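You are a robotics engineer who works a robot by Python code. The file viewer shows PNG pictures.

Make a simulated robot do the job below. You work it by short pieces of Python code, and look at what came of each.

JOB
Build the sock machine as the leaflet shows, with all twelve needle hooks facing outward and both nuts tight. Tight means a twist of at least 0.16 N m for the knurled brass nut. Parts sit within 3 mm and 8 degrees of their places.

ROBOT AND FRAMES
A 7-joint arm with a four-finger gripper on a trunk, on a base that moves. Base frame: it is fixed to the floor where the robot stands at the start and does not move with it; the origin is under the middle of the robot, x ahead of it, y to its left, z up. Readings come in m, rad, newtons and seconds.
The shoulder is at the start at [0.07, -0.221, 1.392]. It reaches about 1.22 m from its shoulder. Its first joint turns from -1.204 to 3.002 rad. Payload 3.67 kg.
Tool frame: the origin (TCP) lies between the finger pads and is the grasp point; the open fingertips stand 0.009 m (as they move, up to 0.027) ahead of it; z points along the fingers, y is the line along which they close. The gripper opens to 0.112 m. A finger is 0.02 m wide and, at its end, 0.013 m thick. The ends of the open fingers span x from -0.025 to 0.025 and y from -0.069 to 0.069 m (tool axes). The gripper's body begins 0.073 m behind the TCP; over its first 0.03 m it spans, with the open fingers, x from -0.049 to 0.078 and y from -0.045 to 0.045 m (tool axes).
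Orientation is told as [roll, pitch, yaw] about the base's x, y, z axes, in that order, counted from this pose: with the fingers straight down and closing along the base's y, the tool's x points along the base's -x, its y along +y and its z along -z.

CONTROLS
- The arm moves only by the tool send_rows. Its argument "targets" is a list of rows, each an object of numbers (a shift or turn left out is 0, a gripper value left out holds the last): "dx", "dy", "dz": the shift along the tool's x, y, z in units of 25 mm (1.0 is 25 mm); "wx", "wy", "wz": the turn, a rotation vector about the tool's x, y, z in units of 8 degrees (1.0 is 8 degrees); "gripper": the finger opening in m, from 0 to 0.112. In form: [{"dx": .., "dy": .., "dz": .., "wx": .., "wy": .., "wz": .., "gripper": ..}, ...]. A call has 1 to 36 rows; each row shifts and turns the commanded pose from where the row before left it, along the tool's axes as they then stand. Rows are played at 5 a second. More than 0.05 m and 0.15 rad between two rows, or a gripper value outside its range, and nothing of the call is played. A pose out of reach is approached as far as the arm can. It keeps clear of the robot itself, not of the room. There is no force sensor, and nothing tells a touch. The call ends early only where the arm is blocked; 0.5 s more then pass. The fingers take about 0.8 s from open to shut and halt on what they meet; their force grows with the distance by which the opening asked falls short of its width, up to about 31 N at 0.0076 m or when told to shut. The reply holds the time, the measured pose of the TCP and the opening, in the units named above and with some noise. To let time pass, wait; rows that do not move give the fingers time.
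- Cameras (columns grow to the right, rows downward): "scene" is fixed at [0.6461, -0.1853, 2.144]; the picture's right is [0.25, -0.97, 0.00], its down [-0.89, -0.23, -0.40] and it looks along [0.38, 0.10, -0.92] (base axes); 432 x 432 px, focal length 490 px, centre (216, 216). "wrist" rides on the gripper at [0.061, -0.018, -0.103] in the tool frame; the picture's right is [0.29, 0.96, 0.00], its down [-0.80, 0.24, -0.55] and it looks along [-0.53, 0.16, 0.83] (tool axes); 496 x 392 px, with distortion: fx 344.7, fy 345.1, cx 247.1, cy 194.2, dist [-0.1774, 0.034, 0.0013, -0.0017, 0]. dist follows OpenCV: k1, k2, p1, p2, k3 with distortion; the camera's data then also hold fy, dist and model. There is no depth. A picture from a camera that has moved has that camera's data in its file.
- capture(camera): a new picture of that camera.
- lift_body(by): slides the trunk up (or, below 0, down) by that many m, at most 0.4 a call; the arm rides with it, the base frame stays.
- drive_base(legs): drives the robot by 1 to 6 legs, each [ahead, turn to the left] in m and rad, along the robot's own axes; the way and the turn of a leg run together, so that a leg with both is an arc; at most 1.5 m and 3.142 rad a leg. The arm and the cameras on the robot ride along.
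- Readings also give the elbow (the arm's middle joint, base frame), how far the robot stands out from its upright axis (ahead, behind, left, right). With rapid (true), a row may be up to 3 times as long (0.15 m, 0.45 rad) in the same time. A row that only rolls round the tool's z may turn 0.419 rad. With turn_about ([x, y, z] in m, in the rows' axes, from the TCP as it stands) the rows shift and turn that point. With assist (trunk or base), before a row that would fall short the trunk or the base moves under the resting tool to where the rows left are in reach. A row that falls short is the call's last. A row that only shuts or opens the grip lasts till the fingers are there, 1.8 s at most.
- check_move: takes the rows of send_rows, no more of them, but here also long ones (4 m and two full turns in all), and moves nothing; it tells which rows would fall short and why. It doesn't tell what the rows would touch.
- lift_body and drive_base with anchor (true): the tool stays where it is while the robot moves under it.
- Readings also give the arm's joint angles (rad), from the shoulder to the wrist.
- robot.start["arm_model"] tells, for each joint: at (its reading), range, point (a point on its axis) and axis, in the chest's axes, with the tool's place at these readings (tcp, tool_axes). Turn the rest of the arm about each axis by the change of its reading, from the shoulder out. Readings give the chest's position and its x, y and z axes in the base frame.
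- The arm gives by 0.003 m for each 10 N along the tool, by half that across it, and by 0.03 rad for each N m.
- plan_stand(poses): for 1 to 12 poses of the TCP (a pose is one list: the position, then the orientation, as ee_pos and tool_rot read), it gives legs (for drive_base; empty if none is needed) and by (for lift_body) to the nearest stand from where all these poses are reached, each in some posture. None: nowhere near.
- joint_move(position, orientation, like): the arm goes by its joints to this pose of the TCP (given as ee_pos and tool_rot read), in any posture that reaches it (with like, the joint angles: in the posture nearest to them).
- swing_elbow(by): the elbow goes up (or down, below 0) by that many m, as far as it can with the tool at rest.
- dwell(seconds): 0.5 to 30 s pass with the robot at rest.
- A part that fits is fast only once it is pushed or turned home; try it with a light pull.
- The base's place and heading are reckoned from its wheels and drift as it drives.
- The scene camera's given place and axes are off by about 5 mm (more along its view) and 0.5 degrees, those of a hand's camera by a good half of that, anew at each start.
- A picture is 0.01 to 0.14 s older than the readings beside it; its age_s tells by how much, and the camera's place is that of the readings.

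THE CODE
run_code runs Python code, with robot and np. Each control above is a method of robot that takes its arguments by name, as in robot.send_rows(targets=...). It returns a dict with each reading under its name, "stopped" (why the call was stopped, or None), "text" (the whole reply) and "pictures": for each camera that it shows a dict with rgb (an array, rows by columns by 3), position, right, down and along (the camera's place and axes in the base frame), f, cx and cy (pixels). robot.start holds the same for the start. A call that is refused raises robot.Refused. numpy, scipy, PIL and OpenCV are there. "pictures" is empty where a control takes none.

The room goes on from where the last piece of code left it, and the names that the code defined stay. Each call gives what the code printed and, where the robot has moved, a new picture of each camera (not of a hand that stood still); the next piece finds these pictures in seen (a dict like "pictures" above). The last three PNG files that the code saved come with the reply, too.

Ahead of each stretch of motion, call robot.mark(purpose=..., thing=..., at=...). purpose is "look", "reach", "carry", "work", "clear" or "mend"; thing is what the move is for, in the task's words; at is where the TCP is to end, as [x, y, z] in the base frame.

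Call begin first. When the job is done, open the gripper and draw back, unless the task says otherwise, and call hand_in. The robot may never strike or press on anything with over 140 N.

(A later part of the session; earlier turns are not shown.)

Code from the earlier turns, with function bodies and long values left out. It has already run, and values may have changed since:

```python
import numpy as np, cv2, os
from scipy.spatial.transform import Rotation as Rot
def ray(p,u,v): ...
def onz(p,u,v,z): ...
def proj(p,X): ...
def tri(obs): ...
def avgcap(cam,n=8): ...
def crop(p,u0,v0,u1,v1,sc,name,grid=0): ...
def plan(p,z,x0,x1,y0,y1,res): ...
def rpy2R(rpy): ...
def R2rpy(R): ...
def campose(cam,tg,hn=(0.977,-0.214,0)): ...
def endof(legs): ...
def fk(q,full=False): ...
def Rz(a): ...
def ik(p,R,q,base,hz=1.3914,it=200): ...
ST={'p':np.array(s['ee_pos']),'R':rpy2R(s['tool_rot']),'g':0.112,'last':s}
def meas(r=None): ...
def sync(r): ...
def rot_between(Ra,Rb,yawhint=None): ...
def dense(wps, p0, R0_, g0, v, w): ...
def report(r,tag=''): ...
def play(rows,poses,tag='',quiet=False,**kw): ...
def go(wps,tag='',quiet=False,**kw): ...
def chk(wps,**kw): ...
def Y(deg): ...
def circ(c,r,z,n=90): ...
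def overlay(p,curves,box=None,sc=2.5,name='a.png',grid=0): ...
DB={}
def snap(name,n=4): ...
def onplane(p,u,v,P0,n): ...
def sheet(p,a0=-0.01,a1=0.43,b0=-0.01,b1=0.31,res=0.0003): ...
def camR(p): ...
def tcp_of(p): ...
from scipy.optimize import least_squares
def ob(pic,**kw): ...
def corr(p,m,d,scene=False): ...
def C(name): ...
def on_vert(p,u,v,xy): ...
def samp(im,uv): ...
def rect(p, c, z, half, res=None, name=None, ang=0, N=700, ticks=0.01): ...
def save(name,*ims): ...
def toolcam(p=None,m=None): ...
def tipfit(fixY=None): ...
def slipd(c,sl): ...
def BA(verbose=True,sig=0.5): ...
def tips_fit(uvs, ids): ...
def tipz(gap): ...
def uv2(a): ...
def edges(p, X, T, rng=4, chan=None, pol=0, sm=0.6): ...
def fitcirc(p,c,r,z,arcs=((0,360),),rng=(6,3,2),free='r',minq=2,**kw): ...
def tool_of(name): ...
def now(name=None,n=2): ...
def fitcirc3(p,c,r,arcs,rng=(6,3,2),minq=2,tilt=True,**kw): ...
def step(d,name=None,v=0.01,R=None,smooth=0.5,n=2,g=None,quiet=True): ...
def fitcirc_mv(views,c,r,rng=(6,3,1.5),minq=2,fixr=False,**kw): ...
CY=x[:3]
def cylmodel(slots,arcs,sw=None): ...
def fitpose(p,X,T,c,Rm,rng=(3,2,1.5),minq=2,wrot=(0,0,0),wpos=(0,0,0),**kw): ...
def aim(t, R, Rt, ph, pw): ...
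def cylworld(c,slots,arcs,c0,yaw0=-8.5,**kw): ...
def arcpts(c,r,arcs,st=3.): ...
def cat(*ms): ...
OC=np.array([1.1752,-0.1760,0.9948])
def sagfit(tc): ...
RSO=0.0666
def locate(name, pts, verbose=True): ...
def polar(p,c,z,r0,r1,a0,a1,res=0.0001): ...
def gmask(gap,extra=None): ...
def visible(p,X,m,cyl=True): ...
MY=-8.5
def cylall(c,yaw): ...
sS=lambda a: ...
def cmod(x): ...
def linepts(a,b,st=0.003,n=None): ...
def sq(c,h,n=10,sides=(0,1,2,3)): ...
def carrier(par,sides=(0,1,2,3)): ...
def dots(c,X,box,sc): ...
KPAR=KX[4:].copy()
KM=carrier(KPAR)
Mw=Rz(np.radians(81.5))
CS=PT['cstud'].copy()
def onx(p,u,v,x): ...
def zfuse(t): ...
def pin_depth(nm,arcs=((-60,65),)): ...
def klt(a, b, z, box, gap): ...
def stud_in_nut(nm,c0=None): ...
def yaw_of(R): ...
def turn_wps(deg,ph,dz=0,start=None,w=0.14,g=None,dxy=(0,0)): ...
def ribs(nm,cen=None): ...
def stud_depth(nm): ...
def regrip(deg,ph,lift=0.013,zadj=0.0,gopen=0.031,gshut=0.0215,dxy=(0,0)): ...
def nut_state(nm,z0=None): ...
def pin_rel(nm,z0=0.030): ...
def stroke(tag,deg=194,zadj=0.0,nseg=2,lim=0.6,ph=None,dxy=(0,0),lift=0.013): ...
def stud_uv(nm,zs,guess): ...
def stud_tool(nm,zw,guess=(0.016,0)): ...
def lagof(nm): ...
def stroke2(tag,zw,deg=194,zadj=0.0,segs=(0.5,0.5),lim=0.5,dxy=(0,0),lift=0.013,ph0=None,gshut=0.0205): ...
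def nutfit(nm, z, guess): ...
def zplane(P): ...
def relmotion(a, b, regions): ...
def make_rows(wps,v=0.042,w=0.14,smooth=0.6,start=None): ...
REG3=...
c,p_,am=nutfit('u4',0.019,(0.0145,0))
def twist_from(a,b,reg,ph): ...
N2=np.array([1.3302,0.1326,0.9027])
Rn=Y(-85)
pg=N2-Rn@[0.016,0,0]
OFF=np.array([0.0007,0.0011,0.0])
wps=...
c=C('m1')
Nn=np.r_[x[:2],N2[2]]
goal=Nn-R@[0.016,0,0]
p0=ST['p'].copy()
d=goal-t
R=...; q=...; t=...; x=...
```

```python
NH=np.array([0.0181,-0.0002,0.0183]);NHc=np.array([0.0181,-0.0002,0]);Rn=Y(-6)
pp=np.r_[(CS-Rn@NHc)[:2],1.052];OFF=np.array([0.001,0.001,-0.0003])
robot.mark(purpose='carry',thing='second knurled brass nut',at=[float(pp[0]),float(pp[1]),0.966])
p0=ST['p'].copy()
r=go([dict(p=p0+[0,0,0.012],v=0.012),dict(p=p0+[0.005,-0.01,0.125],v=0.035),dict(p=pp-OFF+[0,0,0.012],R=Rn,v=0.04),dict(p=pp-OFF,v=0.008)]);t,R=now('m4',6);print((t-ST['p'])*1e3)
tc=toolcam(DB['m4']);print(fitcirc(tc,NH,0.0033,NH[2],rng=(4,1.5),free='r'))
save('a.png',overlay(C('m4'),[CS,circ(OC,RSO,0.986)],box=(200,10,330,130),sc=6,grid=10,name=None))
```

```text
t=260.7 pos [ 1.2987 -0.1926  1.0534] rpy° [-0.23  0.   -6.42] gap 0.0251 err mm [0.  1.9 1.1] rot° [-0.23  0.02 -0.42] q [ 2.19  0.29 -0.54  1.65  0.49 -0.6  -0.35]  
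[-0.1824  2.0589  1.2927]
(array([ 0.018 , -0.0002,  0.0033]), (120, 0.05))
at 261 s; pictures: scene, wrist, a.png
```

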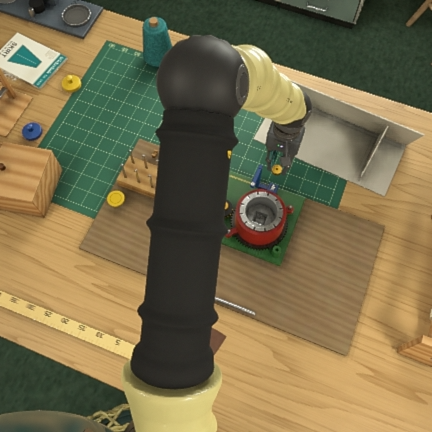

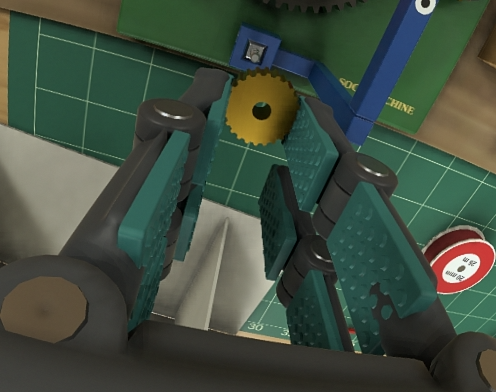

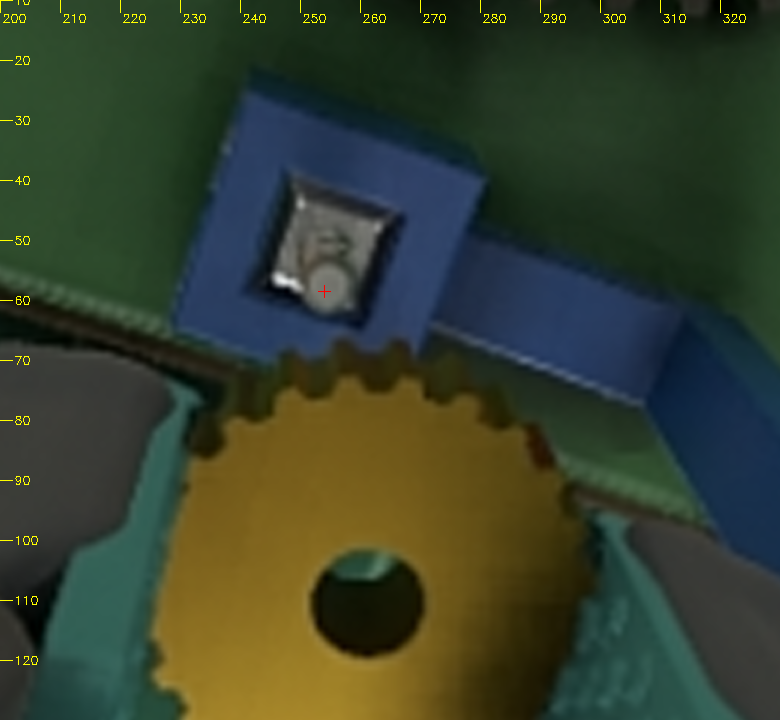

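```python
c=C('m4');sp=onz(c,254.6,57.6,CS[2])
X,T=KM;ok=visible(c,X@Mw.T+[sp[0],sp[1],0.930],gmask(0.02)*0,False);uv=proj(c,X@Mw.T+[sp[0],sp[1],0.930]);ok&=~((uv[:,1]>66)&(uv[:,0]<335))
kc,kR,q=fitpose(c,X[ok],T[ok],np.r_[sp[:2],0.930],Mw,rng=(4,2,1.5),wrot=(100,100,0));print(sp,kc,np.degrees(Rot.from_matrix(kR).as_rotvec()),q)
col=kc+kR@[KPAR[2],0,0.05];print('column from stud',np.linalg.norm((col-sp)[:2]),'top',kc+kR@[KPAR[2],KPAR[5],KPAR[4]])
KW=(kc-np.r_[sp[:2]-CS[:2],0],kR)
d=sp+[0,0,0.014+0.003]-(t+R@NH);print(d);p0=ST['p'].copy()
go([dict(p=p0+[d[0],d[1],-0.008],v=0.008),dict(p=p0+d,v=0.014)],smooth=0.5,quiet=True);t,R=now('m5',6);print((t-ST['p'])*1e3,(meas()[0]-ST['p'])*1e3)
c=C('m5');nb=t+R@(NH+[0,0,0.014]);print('by readings',(nb-CS)*1e3)
X,T=cat(sq([0,0,0],KPAR[0]));save('a.png',dots(c,X@KW[1].T+KW[0],(200,30,340,150),6),crop(DB['m5'],245,93,277,128,16,None,10))
```

```text
[ 1.281  -0.1916  0.9434] [ 1.2808 -0.1915  0.9274] [-2.4942  0.2535 80.5091] (80, 0.17)
column from stud 0.0458618899949453 top [ 1.2301 -0.1356  1.012 ]
[ 0.0006 -0.0009 -0.0749]
[1.4386 0.6659 1.7689] [0.9603 0.7028 1.4925]
by readings [ 1.0522 -1.2245  3.4565]
at 263 s; pictures: scene, wrist, a.png
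```

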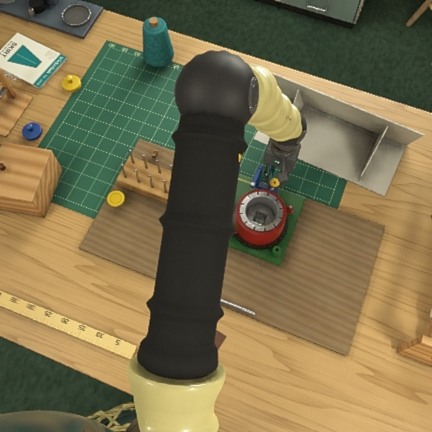

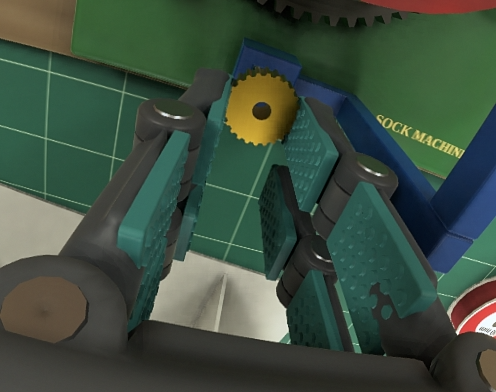

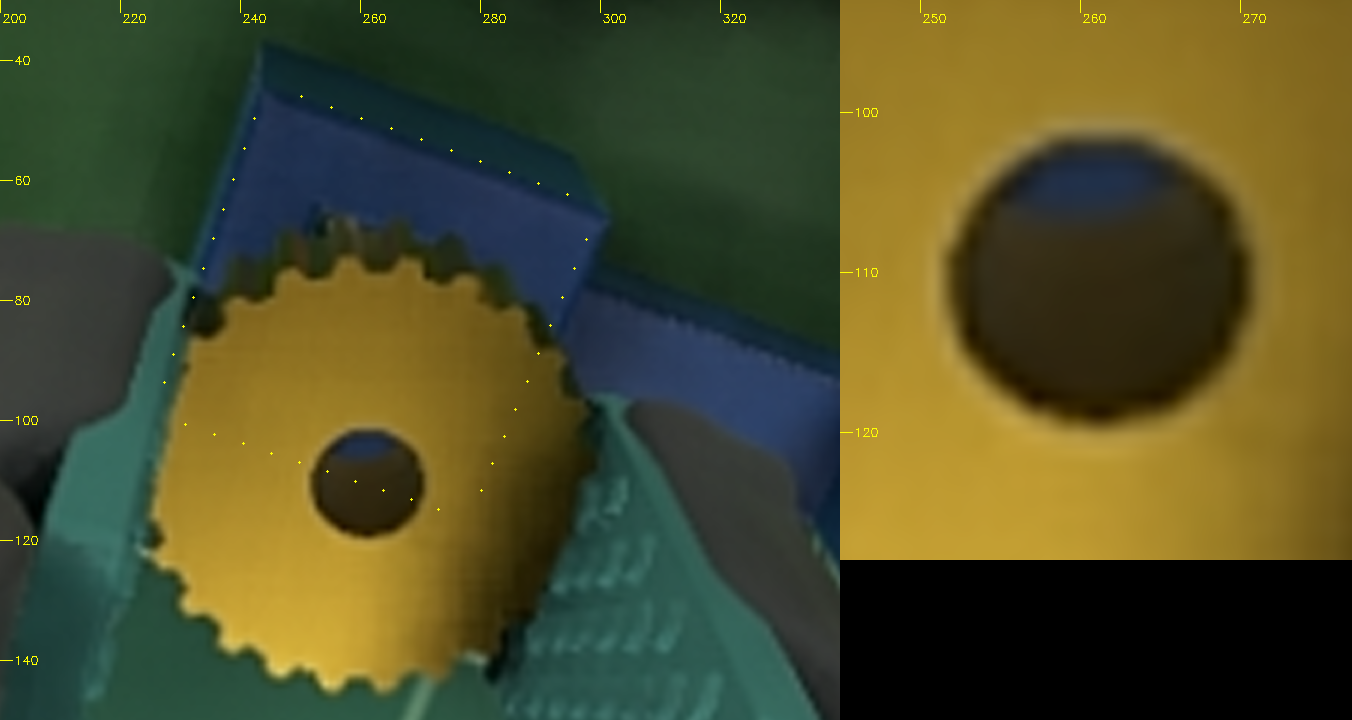

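```python
def blockfit(nm,c0,z,mask):
    c=C(nm);X,T=sq([0,0,0],KPAR[0],n=16);uv=proj(c,X@Mw.T+[c0[0],c0[1],z]);ok=mask(uv)
    return fitpose(c,X[ok],T[ok],np.r_[c0[:2],z],Mw,rng=(3,2,1.5),wrot=(1e4,1e4,0),wpos=(0,0,1e6))
for z in (0.927,0.929):
    a,ra,q=blockfit('m4',sp,z,lambda uv:uv[:,1]<64);b,rb,q2=blockfit('m5',CS+[0.001,0.001,0],z,lambda uv:(uv[:,1]<76)|((uv[:,0]>290)&(uv[:,1]<84)))
    s5=b[:2]+sp[:2]-a[:2];print(z,a,q,b,q2,yaw_of(-ra).round(1),yaw_of(-rb).round(1),'nut - stud',(nb[:2]-s5)*1e3)
```

```text
0.927 [ 1.2807 -0.1915  0.927 ] (30, 0.07) [ 1.2823 -0.1914  0.927 ] (26, 0.08) 80.9 81.0 nut - stud [-0.0541 -1.5071]
0.929 [ 1.2803 -0.1925  0.929 ] (35, 0.14) [ 1.282  -0.1915  0.929 ] (27, 0.06) 81.1 81.0 nut - stud [-0.0991 -2.4512]
at 263 s; pictures: none, as the robot has not moved
```

```python
p0=ST['p'].copy();e=np.array([0.0,0.0014,0]);OFFZ=zfuse(t)-ST['p'][2];print(OFFZ)
go([dict(p=p0+e,n=1),dict(p=p0+e+[0,0,-0.007],v=0.003)],smooth=0.3,quiet=True);t,R=now('m6',6);print((t-ST['p'])*1e3,(meas()[0]-ST['p'])*1e3,'nut bottom',zfuse(t)-0.0323)
REGm=[((375,110,470,165),0.906),((290,0,400,30),0.918),((20,50,130,130),0.8825),((205,160,262,260),0.8825)]
print(relmotion('m5','m6',REGm))
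save('a.png',crop(DB['m6'],200,30,340,150,5,None,20),crop(DB['m6'],245,93,277,128,16,None,10))
```

```text
0.0016307126496819535
[1.6208 0.561  0.196 ] [-0.6369  1.0948 -0.7075] nut bottom 0.9378517484059106
(array([-0.31,  1.82, -7.14]), array([-0.062,  0.036,  0.016]), 39, 0.08)
at 264 s; pictures: scene, wrist, a.png
```

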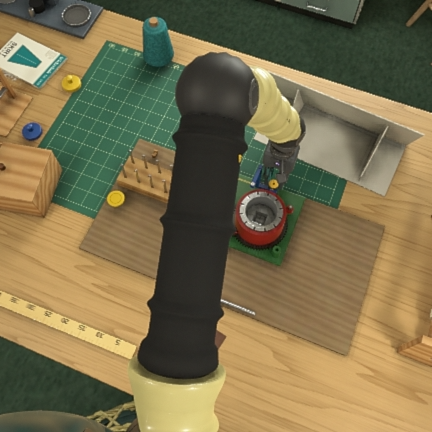

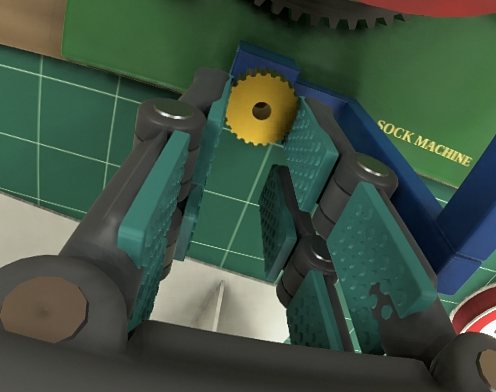

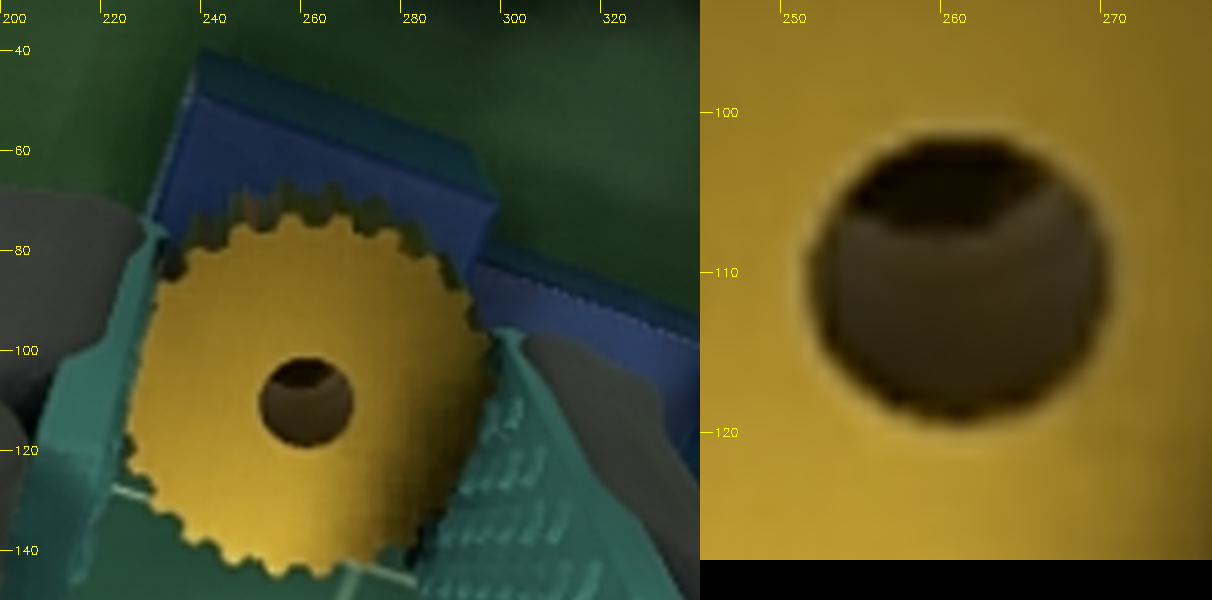

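```python
t,R=step([0,0,-0.0088],'m7',v=0.004,n=6,smooth=0.3);print(relmotion('m6','m7',REGm),(t-ST['p'])*1e3)
NH=np.array([0.0181,-0.0002,0.0183]);print('stud',stud_depth('m7'))
robot.mark(purpose='work',thing='second knurled brass nut',at=[1.276,-0.209,0.963])
chk(turn_wps(-99,NHc))
go(turn_wps(-99,NHc,dz=0.0002),smooth=0.5,quiet=True);t,R=now('m8',6);report(ST['last']);print('stud',stud_depth('m8'),nutfit('m7',0.0183,(0.018,0)),nutfit('m8',0.0183,(0.018,0)))
```

```text
(array([-0.26, -0.18, -5.05]), array([-0.083,  0.116,  0.07 ]), 37, 0.04) [ 0.1978 -0.2866  3.5561]
stud (array([18.2 , -0.27]), np.float64(2.57), np.float64(1.95))
15 rows: every row is in reach
 t=268.2 pos [ 1.2769 -0.2094  0.9653] rpy° [   0.11    0.23 -104.51] gap 0.0251 err mm [0.2 0.4 3.5] rot° [ 0.19 -0.17  0.49] q [ 1.94  0.16 -0.69  1.65  1.08 -0.68  0.94]  
stud (array([18.13, -0.23]), np.float64(2.78), np.float64(1.94)) (array([ 0.018 , -0.0005]), np.float64(6.279554900421387), np.float64(0.04052253740159322)) (array([ 0.0183, -0.0003]), np.float64(7.328101049453461), np.float64(0.04688299788228628))
at 268 s; pictures: scene, wrist
```

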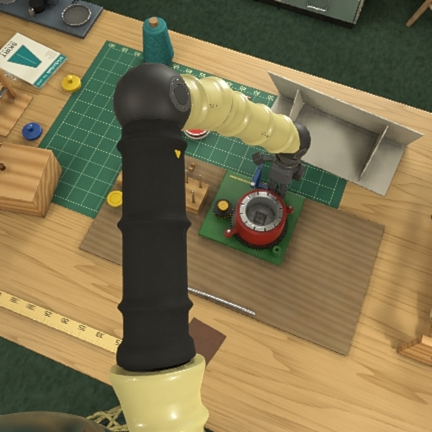

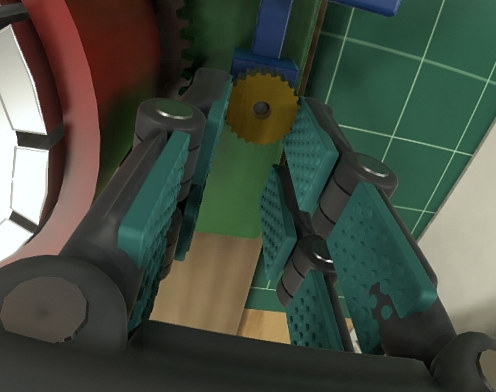

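```python
def ratchet(tag,zadj=0.0,deg=99,gshut=0.0205,zt=0.0183,segs=1):
    p0=ST['p'].copy()
    W=[dict(p=p0+[0,0,zadj],g=0.0305,n=2)]+turn_wps(deg,NHc,start=(p0+[0,0,zadj],ST['R']))
    go(W,smooth=0.4,quiet=True);t,R=now(tag+'o',3);zt=zfuse(t)-NTOP[0];c,p0_,am=nutfit(tag+'o',zt,(0.018,0));sd=stud_depth(tag+'o')[1]
    if abs(c[1])>0.0018 or abs(c[0]-0.018)>0.003: print('off centre',c);return None
    d=ST['R']@[0.5*(c[0]-0.018),0.7*c[1],0];ps=ST['p']+d
    W=[dict(p=ps,g=gshut,n=1.5),dict(n=0.7)]+turn_wps(-deg,NHc,dz=-0.00027*deg/99,start=(ps,ST['R']))
    go(W,smooth=0.4,quiet=True);t,R=now(tag+'e',3);NTOP[0]-=0.00027*deg/99;c2,p1_,am=nutfit(tag+'e',zt,(0.018,0))
    print(tag,'open: nut',(c*1e3).round(1),'z %.1f'%(zt*1e3),'ph %.1f'%p0_,'stud',sd,'lag %.2f'%lagof(tag+'o'),'| end: nut',(c2*1e3).round(1),'ph %.1f'%p1_,'lag %.2f'%lagof(tag+'e'),'gap',DB[tag+'e']['gap'],'err',(((t+meas()[0])/2-ST['p'])*1e3).round(1))
    return lagof(tag+'e')
NTOP=[zfuse(t)-0.0183];print(NTOP)
ratchet('r1',zadj=0.003);ratchet('r2');ratchet('r3')
```

```text
[np.float64(0.9470688972088357)]
r1 open: nut [19.3  0.3] z 17.8 ph 0.8 stud 2.36 lag -0.32 | end: nut [18.5 -0.2] ph -7.4 lag -0.06 gap 0.0253 err [1.3 0.7 0.7]
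r2 open: nut [17.5  0.7] z 18.3 ph 1.1 stud 2.15 lag -0.02 | end: nut [18.8  0. ] ph -7.0 lag -0.15 gap 0.0251 err [ 0.3 -0.6  0.3]
r3 open: nut [19.  -0.8] z 18.6 ph 2.2 stud 1.9 lag -0.22 | end: nut [19.3 -0.2] ph -7.2 lag -0.36 gap 0.0248 err [ 1.1 -0.4  0.9]
at 291 s; pictures: scene, wrist
```

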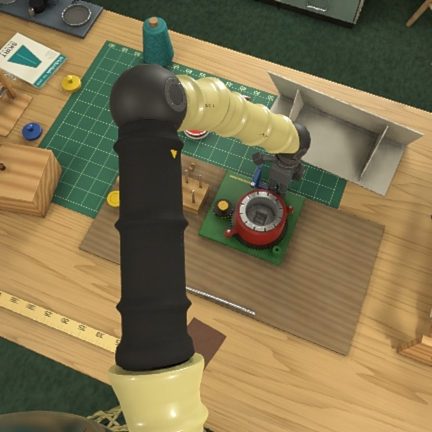

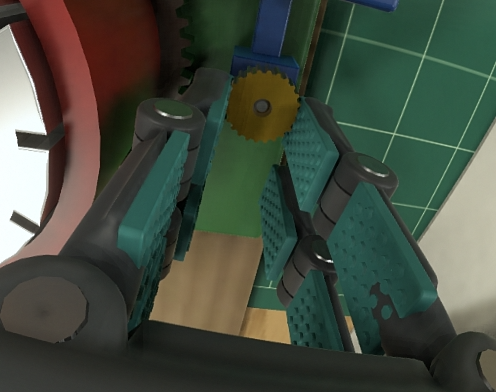

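```python
for i in range(4,13):
    l=ratchet('r%d'%i)
    if l is None or l>0.35: break
```

```text
r4 open: nut [18.8  0.3] z 18.7 ph 1.4 stud 1.66 lag -0.50 | end: nut [18.8 -0.2] ph -7.3 lag -0.01 gap 0.0249 err [1.8 0.4 1.9]
r5 open: nut [17.5  0.7] z 18.9 ph 1.0 stud 1.41 lag -0.48 | end: nut [18.5 -0.2] ph -7.5 lag -0.49 gap 0.0248 err [1.7 0.3 1.4]
r6 open: nut [17.8  0. ] z 18.0 ph 0.9 stud 1.16 lag -0.41 | end: nut [19.  -0.2] ph -7.0 lag -0.55 gap 0.0248 err [1.5 0.3 0.5]
r7 open: nut [18.5  1.5] z 19.5 ph 1.5 stud 0.86 lag -0.39 | end: nut [18.3  0. ] ph -7.3 lag -0.56 gap 0.0257 err [ 0.6 -1.8  1.2]
r8 open: nut [18.8  0.7] z 20.9 ph 1.1 stud 0.78 lag -0.30 | end: nut [18.5  0. ] ph -7.4 lag -0.74 gap 0.0249 err [ 1.9 -2.3  2.4]
r9 open: nut [18.  -0.2] z 20.9 ph 1.9 stud 0.33 lag -0.50 | end: nut [19.  0.] ph -7.1 lag -0.82 gap 0.0247 err [ 1.7 -2.6  2.8]
r10 open: nut [19.   0.3] z 21.1 ph 1.1 stud 0.77 lag -0.56 | end: nut [18.8  0. ] ph -6.9 lag -0.74 gap 0.0253 err [ 1.6 -2.   2.9]
r11 open: nut [18.5 -0.2] z 20.8 ph 1.5 stud -0.16 lag -0.74 | end: nut [18.5  0. ] ph -6.6 lag -0.78 gap 0.0248 err [ 2.5 -1.5  2.8]
r12 open: nut [18.  0.] z 21.8 ph 1.0 stud -0.47 lag -0.86 | end: nut [18.8  0. ] ph -7.1 lag -0.61 gap 0.0254 err [ 2.3 -3.   3.5]
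at 360 s; pictures: scene, wrist
```

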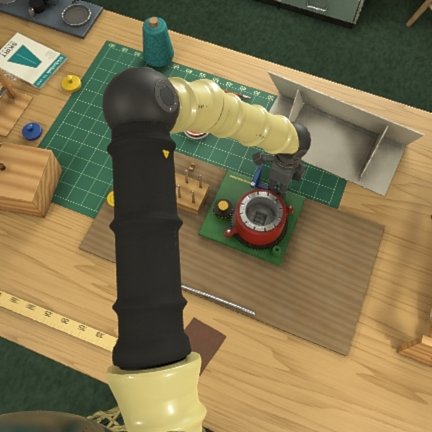

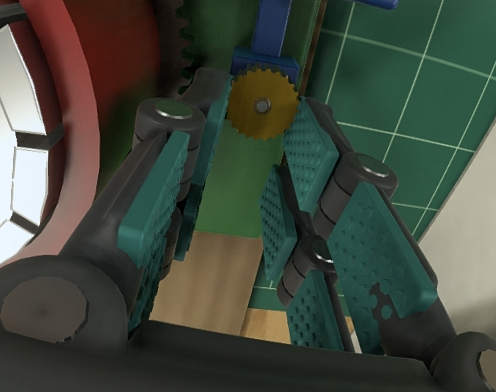

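```python
def resync(name,gp=0.5,gr=0.3):
    t,R=tool_of(name);m,Rm=DB[name]['meas'];ST['p']=ST['p']+gp*((t+m)/2-ST['p'])
    rv=(rot_between(ST['R'],R)+rot_between(ST['R'],Rm))/2;ST['R']=Rot.from_rotvec(gr*rv).as_matrix()@ST['R']
ST['p']=ST['p']+[0.002,-0.002,0.003];ST['R']=Rz(np.radians(-0.7))@ST['R']
ratchet('r13',zadj=-0.003);l=ratchet('r14')
```

```text
r13 open: nut [18.8  0.5] z 17.5 ph 1.6 stud -0.8 lag 0.05 | end: nut [19.8 -0.2] ph -7.3 lag -0.11 gap 0.0251 err [ 0.7 -0.9  1.1]
r14 open: nut [18.5  0. ] z 17.9 ph 1.3 stud -1.02 lag -0.10 | end: nut [19.  -0.2] ph -7.3 lag -0.07 gap 0.0246 err [ 0.5 -0.9  0. ]
at 376 s; pictures: scene, wrist
```

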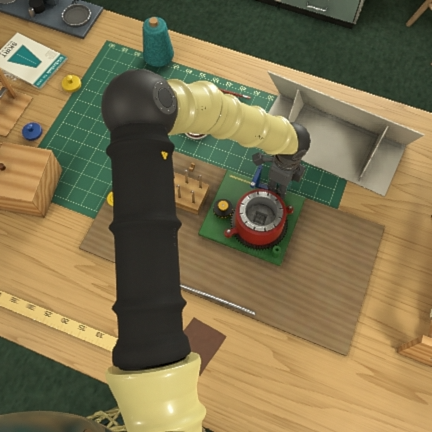

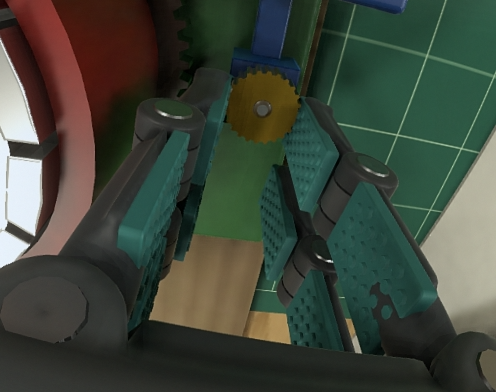

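```python
def ratchet2(tag,parts=(49.5,49.5),gshut=0.0205):
    deg=sum(parts);p0=ST['p'].copy()
    back=-6-yaw_of(ST['R'])
    go([dict(g=0.0305,n=2)]+turn_wps(back,NHc),smooth=0.4,quiet=True);t,R=now(tag+'o',3);zt=zfuse(t)-NTOP[0];c,p0_,am=nutfit(tag+'o',zt,(0.018,0))
    print(tag,'open: nut',(c*1e3).round(1),'z %.1f'%(zt*1e3),'ph %.1f'%p0_,'stud',stud_depth(tag+'o')[1],'lag %.2f'%lagof(tag+'o'))
    if abs(c[1])>0.0018 or abs(c[0]-0.018)>0.003: print('off centre',c);return None
    d=ST['R']@[0.5*(c[0]-0.018),0.7*c[1],0];ps=ST['p']+d;pre=[dict(p=ps,g=gshut,n=1.5),dict(n=0.7)]
    for i,dg in enumerate(parts):
        go(pre+turn_wps(-dg,NHc,dz=-0.0001,start=(ps,ST['R']),w=0.11),smooth=0.4,quiet=True);pre=[];ps=ST['p'].copy();nm=tag+'_%d'%i;t,R=now(nm,4);c2,p1_,am=nutfit(nm,zt,(0.018,0))
        print('  yaw %.0f'%yaw_of(ST['R']),'nut',(c2*1e3).round(1),'ph %.1f'%p1_,'lag %.2f'%lagof(nm),'gap',DB[nm]['gap'],'err tool',(R.T@((t+meas()[0])/2-ST['p'])*1e3).round(1))
        if abs(abs(p1_)-7.3)>1.8 or lagof(nm)>0.5: return True
    return False
print(ratchet2('r15'))
```

```text
r15 open: nut [18.8  0.3] z 18.8 ph 1.9 stud -1.28 lag -0.41
  yaw -55 nut [18.3 -0.2] ph -7.3 lag -0.22 gap 0.0253 err tool [-1.5  0.1 -2.1]
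  yaw -105 nut [19.  0.] ph -0.2 lag 0.13 gap 0.0263 err tool [-0.   1.8 -2.4]
True
at 385 s; pictures: scene, wrist
```

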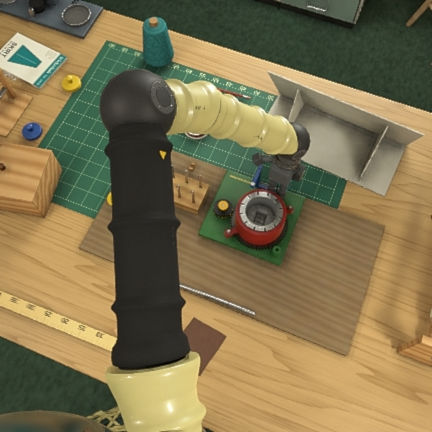

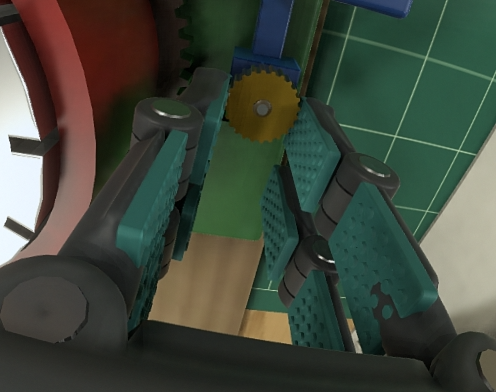

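```python
go([dict(g=0.0305,n=2)]+turn_wps(30,NHc),smooth=0.4,quiet=True);t,R=now('r16o',3);zt=zfuse(t)-NTOP[0];c,p0_,am=nutfit('r16o',zt,(0.018,0));print('open',c*1e3,zt,p0_,lagof('r16o'))
ps=ST['p']+ST['R']@[0,0.8*c[1],0];ph=np.array([c[0],0,0])
go([dict(p=ps,g=0.014,n=1.5),dict(n=1)]+turn_wps(-26,ph,start=(ps,ST['R']),w=0.06),smooth=0.4,quiet=True);t,R=now('r16e',8);c2,p1_,am=nutfit('r16e',zt,(0.018,0));print('end',c2*1e3,p1_,lagof('r16e'),DB['r16e']['gap'])
robot.mark(purpose='clear',thing='second knurled brass nut',at=[1.279,-0.21,1.06])
go([dict(g=0.0305,n=1.5),dict(n=1)],smooth=0,quiet=True);t,R=now('r16f',8)
REGr=[((345,10,490,150),0.8825),((395,150,440,230),0.8825),((2,125,65,170),0.994),((2,200,45,245),0.994),((160,0,200,65),0.918),((240,225,268,250),0.906)]
twist_from('r16e','r16f',REGr,np.array([c2[0],0,0]));print(nutfit('r16f',zt,(0.018,0)),lagof('r16f'))
```

```text
open [18.5  0.5] 0.018097141101047653 -1.7001133263163182 0.11031334391844107
end [18.5  -0.25] 3.694259340962946 0.5602851767316119 0.0254
spring-back° -0.80 tcp shift [-0.85 -0.28  0.56] res 0.06 twist about wrist 0.46, about nut 0.56 N m
(array([0.0193, 0.0003]), np.float64(2.8154291381529135), np.float64(0.04061200374157799)) -0.22656207651802646
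at 392 s; pictures: scene, wrist
```

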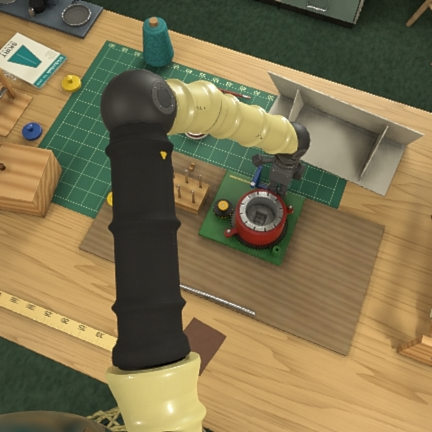

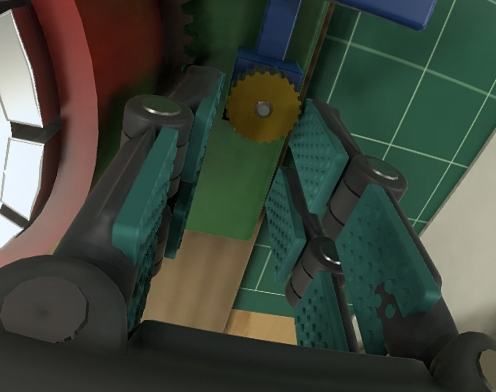

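```python
resync('r16f',0.7,0.5)
save('a.png',crop(DB['v1'],38,160,190,255,6,None,20),crop(DB['u5'],400,180,496,330,4,None,20))
save('b.png',crop(DB['S'],112,143,208,208,9,None,10),crop(DB['n4'],0,20,130,90,4,None,20))
c=C('s1');print('slot floor',on_vert(c,222,78.5,OC+0.0555*uv2(-98.5)),on_vert(c,222,97.5,OC+0.0555*uv2(-98.5)))
c=C('c1');print('slot floor',on_vert(c,281,31,CY+0.0555*uv2(-15.2)),CY)
```

```text
slot floor (np.float64(0.9521752399226193), np.float64(0.000332207694691265)) (np.float64(0.9907548024911723), np.float64(0.0023088588205557687))
slot floor (np.float64(0.9169330466144416), np.float64(0.00014806177419650525)) [1.0325 0.0683 0.9634]
at 392 s; pictures: a.png, b.png
```

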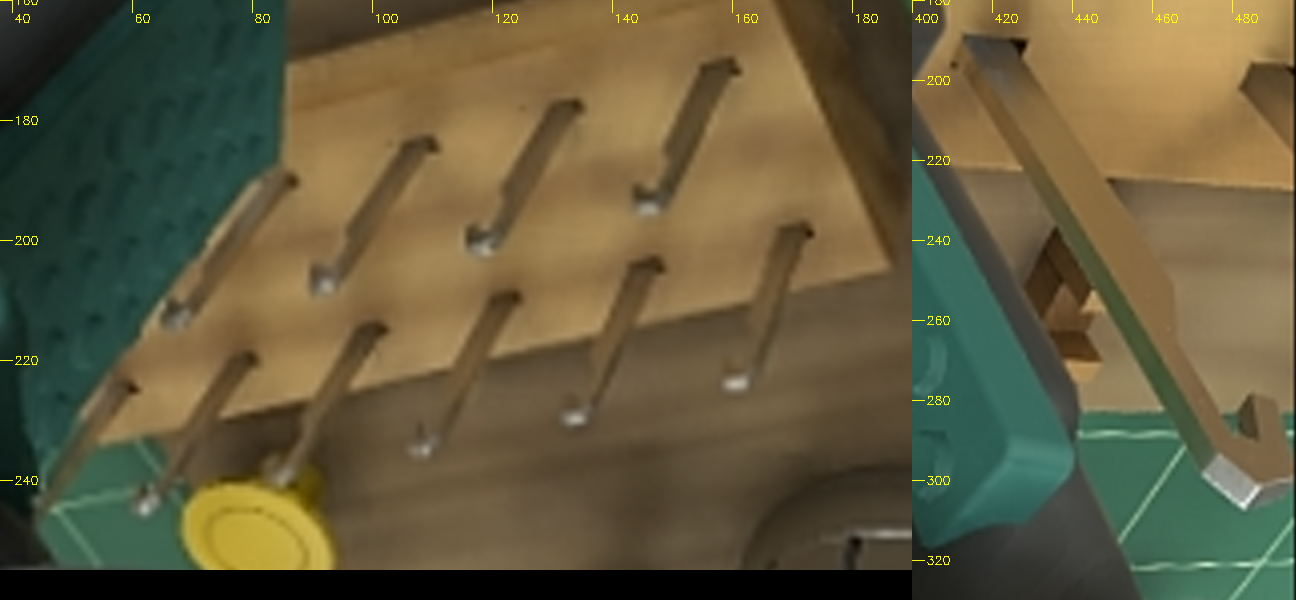

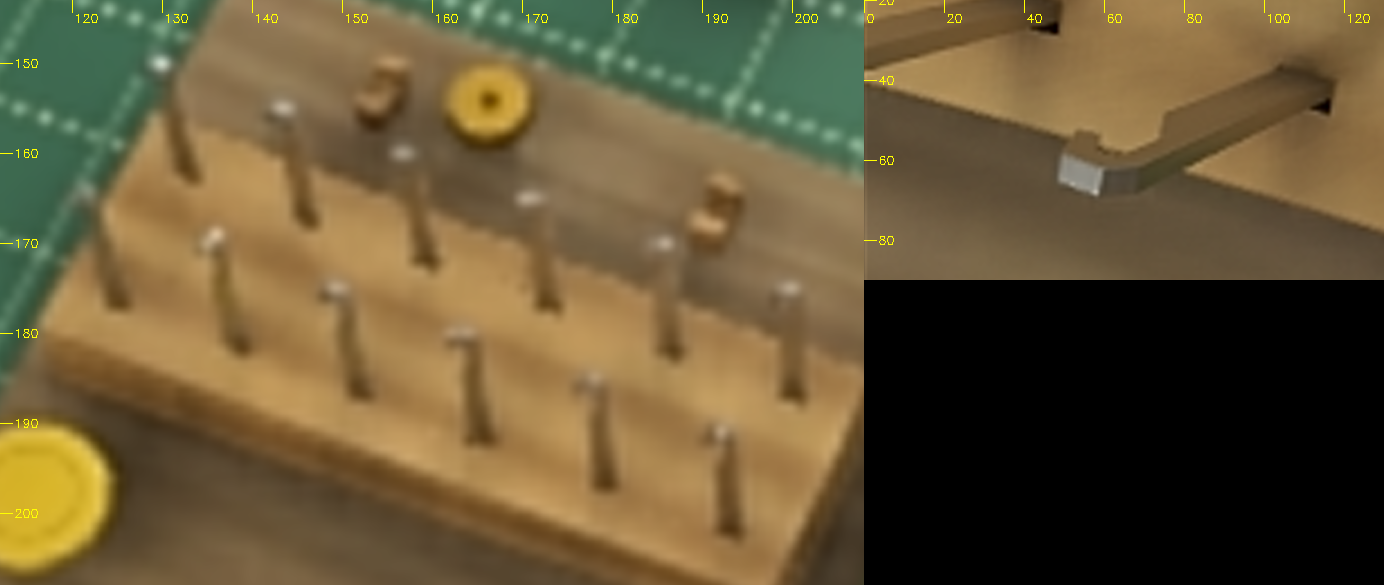

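```python
def planeview(p,P0,e1,e2,a0,a1,b0,b1,res,ticks=0.005):
    A,B=np.meshgrid(np.arange(a0,a1,res),np.arange(b1,b0,-res));P=np.array(P0)+A.reshape(-1,1)*e1+B.reshape(-1,1)*e2
    uv=proj(p,P).reshape(*A.shape,2).astype(np.float32);o=cv2.remap(p['rgb'],uv[...,0],uv[...,1],cv2.INTER_CUBIC)
    for a in np.arange(np.ceil(a0/ticks)*ticks,a1,ticks):
        i=int((a-a0)/res);cv2.line(o,(i,0),(i,8),(255,255,0),1);cv2.putText(o,'%d'%round(a*1e3),(i+1,18),0,0.35,(255,255,0),1)
    for b in np.arange(np.ceil(b0/ticks)*ticks,b1,ticks):
        j=int((b1-b)/res);cv2.line(o,(0,j),(8,j),(255,255,0),1);cv2.putText(o,'%d'%round(b*1e3),(10,j+4),0,0.35,(255,255,0),1)
    return o
for k,obs in {'n0 foot back-near':[(C('u5'),412.7,188.7),(C('n4'),116,48.5)],'n0 top back corner':[(C('u5'),473,296.5),(C('n4'),67.5,67.7)]}.items(): print(k,tri(obs))
F0=np.array([1.189,0.0128,0.0]);ev=uv2(81.5);eu=uv2(-8.5);ez=np.array([0,0,1.])
save('a.png',planeview(C('u5'),F0-0.0014*eu,ev,ez,-0.015,0.02,0.915,0.995,0.0001),planeview(C('n4'),F0+0.0014*eu,ev,ez,-0.015,0.02,0.915,0.995,0.0001),planeview(C('t4'),F0-0.0014*eu,ev,ez,-0.015,0.02,0.915,0.995,0.0001),rect(C('m1'),[1.257,0.129],0.924,0.012,N=400,ang=np.radians(-8.5),ticks=0.002))
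```

```text
n0 foot back-near (array([ 1.1993, -0.0172,  0.9751]), [0.009465750282797648, 0.009465750282797624])
n0 top back corner (array([ 1.2022, -0.0161,  1.0149]), [0.010976689462643083, 0.010976689462643187])
at 392 s; pictures: a.png
```

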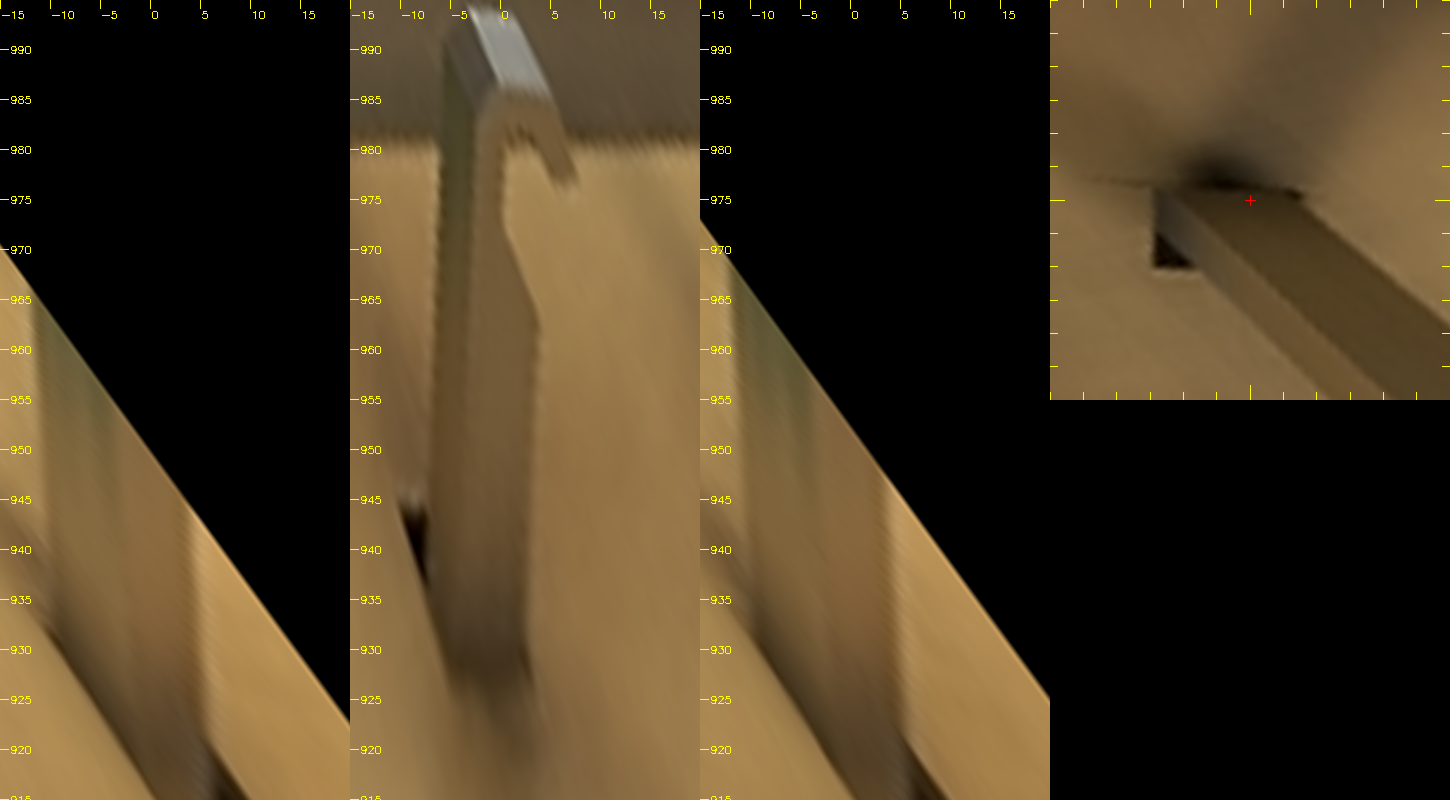

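```python
HOLE={}
for i in range(6):
    HOLE['n%d'%i]=np.array([1.1888,0.0124,0.925])+0.042*i*uv2(81.5);HOLE['f%d'%i]=HOLE['n%d'%i]+0.050*uv2(-8.5)
XG=0.014;Rn=Y(-98.5);pg=HOLE['n0']-Rn@[XG,0,0]
p0=ST['p'].copy()
go([dict(p=p0+[0,0,0.02],v=0.012),dict(p=p0+[0,-0.004,0.06],v=0.03)],quiet=True,smooth=0.5)
robot.mark(purpose='reach',thing='needle',at=[float(pg[0]),float(pg[1]),0.9915])
wps=[dict(p=p0+[0,-0.004,0.10],v=0.035),dict(p=[pg[0]+0.01,pg[1]-0.02,1.062],R=Rn,g=0.016),dict(p=[pg[0],pg[1],1.024],v=0.016)]
chk(wps);r=go(wps);t,R=now('a0',6);print((t-ST['p'])*1e3)
def rectpts(c,a,b,ang=81.5): return np.array([c+sa*a*uv2(ang)+sb*b*uv2(ang+90) for sa,sb in ((1,1),(1,-1),(-1,-1),(-1,1),(1,1))])
o=overlay(C('a0'),[rectpts(HOLE[k],0.0045,0.0023) for k in ('n0','f0','n1','f1')]+[rectpts(HOLE['n0']+[0,0,0.061],0.0035,0.0015)],box=(200,0,400,130),sc=6,grid=20,name=None);save('a.png',o)
```

```text
12 rows: every row is in reach
 t=396.1 pos [ 1.1869 -0.0007  1.0254] rpy° [ -0.06   0.17 -98.55] gap 0.0164 err mm [0.2 0.7 1.4] rot° [ 0.18  0.03 -0.05] q [ 2.11 -0.18 -0.54  1.9   1.12 -0.62  1.04]  
[0.3184 0.8359 0.9205]
at 396 s; pictures: scene, wrist, a.png
```

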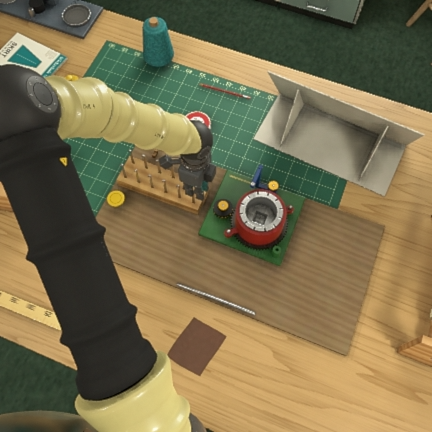

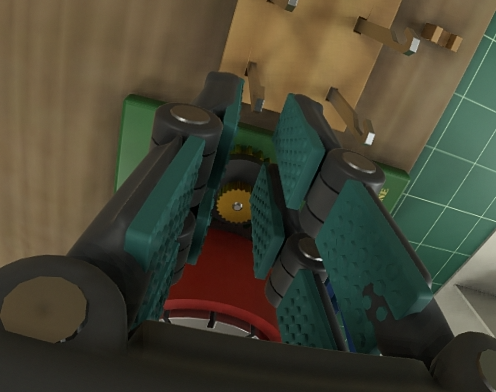

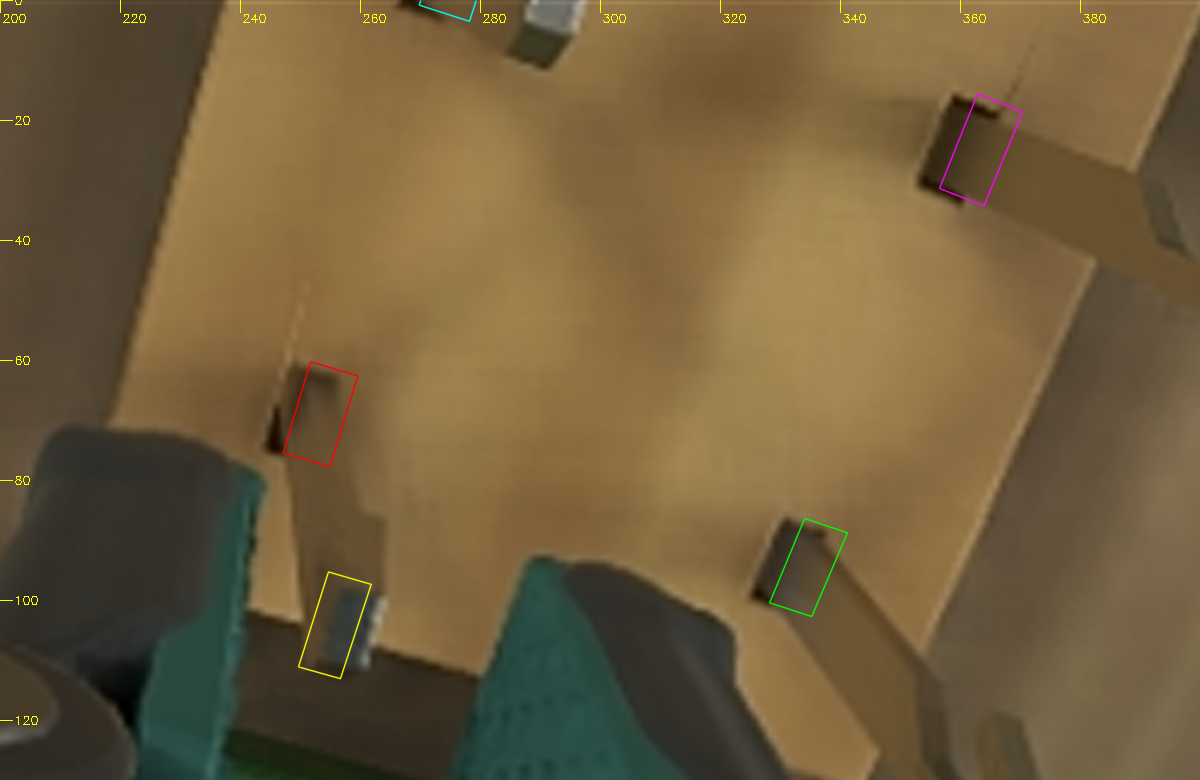

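```python
c=C('a0');ZB=0.926
def buv(P): d=np.array(P)[:2]-HOLE['n0'][:2];return np.array([d@eu[:2],d@ev[:2]])*1e3
for nm,uv in {'n0 bl':(244.2,75.3),'n0 tl':(248.6,60.3),'f0 bl':(325.3,99.3),'f0 tl':(331,86.3),'f1 bl':(353,31),'f1 tl':(359,15.6),'f1 tr':(366.5,19),'L1':(237,0.5),'L2':(218.8,69),'R1':(398,3),'R2':(354,109),'E1':(242,102),'E2':(279,112.5)}.items(): print(nm,buv(onz(c,*uv,ZB)).round(1))
print('tops',[buv(onz(c,*uv,0.986)).round(1) for uv in ((258.5,105),(291.5,1))])
c2=C('k4')
for nm,uv in {'f0 br':(74.5,81.5),'f0 tr':(75.5,77),'corner f':(93.5,64.5),'corner n':(87.5,148.7),'farL':(0.5,47),'nearL':(0.5,128)}.items(): print('k4',nm,buv(onz(c2,*uv,ZB)).round(1))
```

```text
n0 bl [-4.  -4.7]
n0 tl [-4.   4.2]
f0 bl [45.5 -4.2]
f0 tl [45.7  4.1]
f1 bl [45.5 37. ]
f1 tl [45.4 45.7]
f1 tr [50.  45.5]
L1 [-18.7  32.7]
L2 [-18.6  -5.2]
R1 [63.2 59.7]
R2 [64.5 -4.3]
E1 [ -0.8 -20.2]
E2 [ 22.  -20.1]
tops [array([1.2, 0. ]), array([ 0.8, 41.6])]
k4 f0 br [47.8 -4.2]
k4 f0 tr [52.1 -4.8]
k4 corner f [ 66.9 -20. ]
k4 corner n [-16.6 -20.4]
k4 farL [64.4 67.9]
k4 nearL [-17.1  71.7]
at 396 s; pictures: none, as the robot has not moved
```

```python
def block_fit(nm,key,verbose=True):
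    c=C(nm);H=HOLE['n0'].copy();H[2]=ZB
    L=[linepts(H+u*eu-0.045*ev,H+u*eu+0.255*ev,n=70) for u in (-0.0168,0.0663)]+[linepts(H-0.025*eu+v*ev,H+0.075*eu+v*ev,n=24) for v in (-0.0200,0.2300)]
    X,T=cat(*L);vv=(X-H)@ev;uu=(X-H)@eu;ok=visible(c,X,gmask(DB[nm]['gap']),False)&(vv>-0.0205)&(vv<0.2305)&(uu>-0.0173)&(uu<0.0668)&(np.linalg.norm(X-HOLE[key],axis=1)<0.095)
    X,T=X[ok],T[ok];x=np.zeros(2);end=np.abs(T@eu)>0.5
    for g in (7,3,1.5):
        m,n_,q=edges(c,X+x[0]*eu+x[1]*ev,T,g);good=q>2.5
        rr=least_squares(lambda x:np.r_[((proj(c,X+x[0]*eu+x[1]*ev)-m)*n_).sum(1)[good],x*300],x,x_scale=1e-3,loss='cauchy',f_scale=0.5);x=rr.x
    res=np.abs(rr.fun[:-2]);inl=res<0.8
    if verbose: print('block off u,v mm',(x*1e3).round(2),'inliers %d/%d'%(inl.sum(),len(X)),'end pts',int((end[good]&inl).sum()))
    return HOLE[key]+x[0]*eu+x[1]*ev,inl.sum()/max(1,len(X))
def grip_needle(key,tag,hover):
    t,R=tool_of(hover);h,fr=block_fit(hover,key)
    if fr<0.45: print('block not where expected');return False
    goal=h-R@[XG,0,0];goal[2]=0.9915;d=goal-t;d[2]=0.9915-(zfuse(t)+ST['p'][2])/2;p0=ST['p'].copy()
    go([dict(p=p0+[d[0],d[1],-0.008],v=0.008),dict(p=p0+d,v=0.012)],smooth=0.5,quiet=True);t,R=now(tag+'d',3)
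    h2,fr=block_fit(tag+'d',key);e=R.T@(h2-t);print('hole in hand',(e*1e3).round(1),'z err %.1f'%((zfuse(t)-ST['p'][2])*1e3))
    if fr<0.4 or abs(e[1])>0.003 or abs(e[0]-XG)>0.004 or zfuse(t)-ST['p'][2]>0.004: print('not closing');return False
    go([dict(p=ST['p']+ST['R']@[0,0.8*e[1] if abs(e[1])>0.0004 else 0,0],g=0.0,n=2),dict(n=1)],smooth=0,quiet=True);now(tag+'g',4);print('gap',ST['last']['finger_gap']);return True
print(grip_needle('n0','a0','a0'))
save('a.png',crop(DB['a0d'],210,40,330,190,5,None,20),crop(DB['a0g'],210,40,330,190,5,None,20))
```

```text
block off u,v mm [-1.85  0.  ] inliers 31/37 end pts 4
block off u,v mm [-2.43  0.2 ] inliers 23/31 end pts 2
hole in hand [14.7  0.1 66.2] z err 0.4
gap 0.0033
True
at 399 s; pictures: scene, wrist, a.png
```

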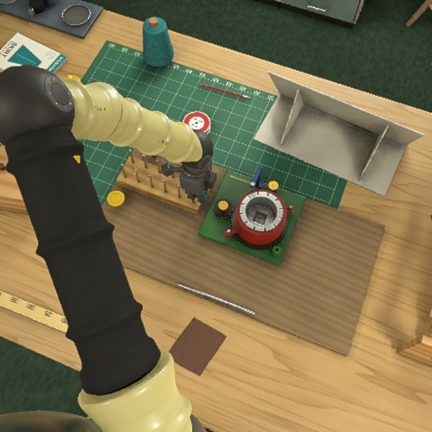

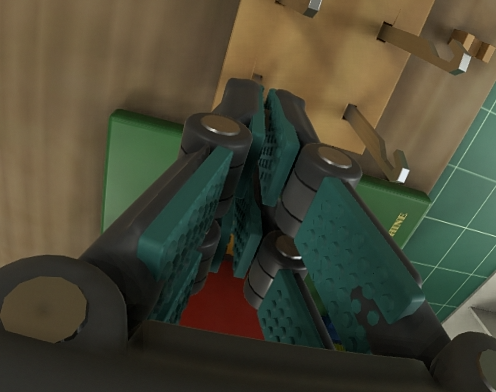

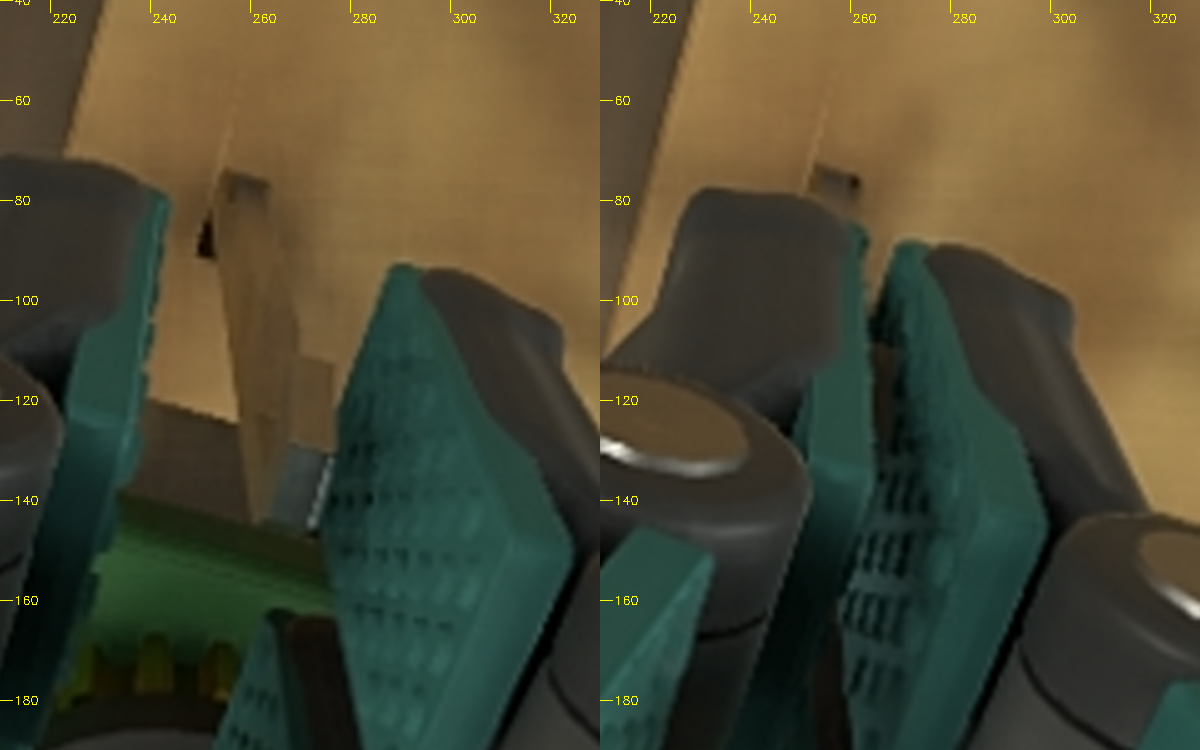

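```python
resync('a0g',0.4,0.3)
def slot_dir(k): return MY+30*k
RN=0.0520
sl=OC+RN*uv2(261.5)
robot.mark(purpose='carry',thing='needle',at=[float(sl[0]),float(sl[1]+0.014),1.05])
p0=ST['p'].copy()
go([dict(p=p0+[0,0,0.04],v=0.012),dict(p=p0+[0,0,0.075],v=0.025)],smooth=0.5,quiet=True);t,R=now('a0u',10);print((t-ST['p'])*1e3,ST['last']['finger_gap']);block_fit('a0u','n0')
tc=toolcam(DB['a0u'])
save('a.png',crop(tc,235,45,285,105,12,None,10),overlay(tc,[np.array([[XG+a,b,z] for a,b,z in ((0.0035,-0.0015,0.03),(0.0035,-0.0015,0.1),(0.0035,0.0015,0.1),(0.0035,0.0015,0.03))]),np.array([[XG-0.0035,-0.0015,0.03],[XG-0.0035,-0.0015,0.1],[XG+0.0035,-0.0015,0.1]])],box=(235,45,285,105),sc=12,name=None))
```

```text
[0.0834 0.3373 0.7509] 0.0033
block off u,v mm [-1.34  0.86] inliers 33/37 end pts 4
at 401 s; pictures: scene, wrist, a.png
```

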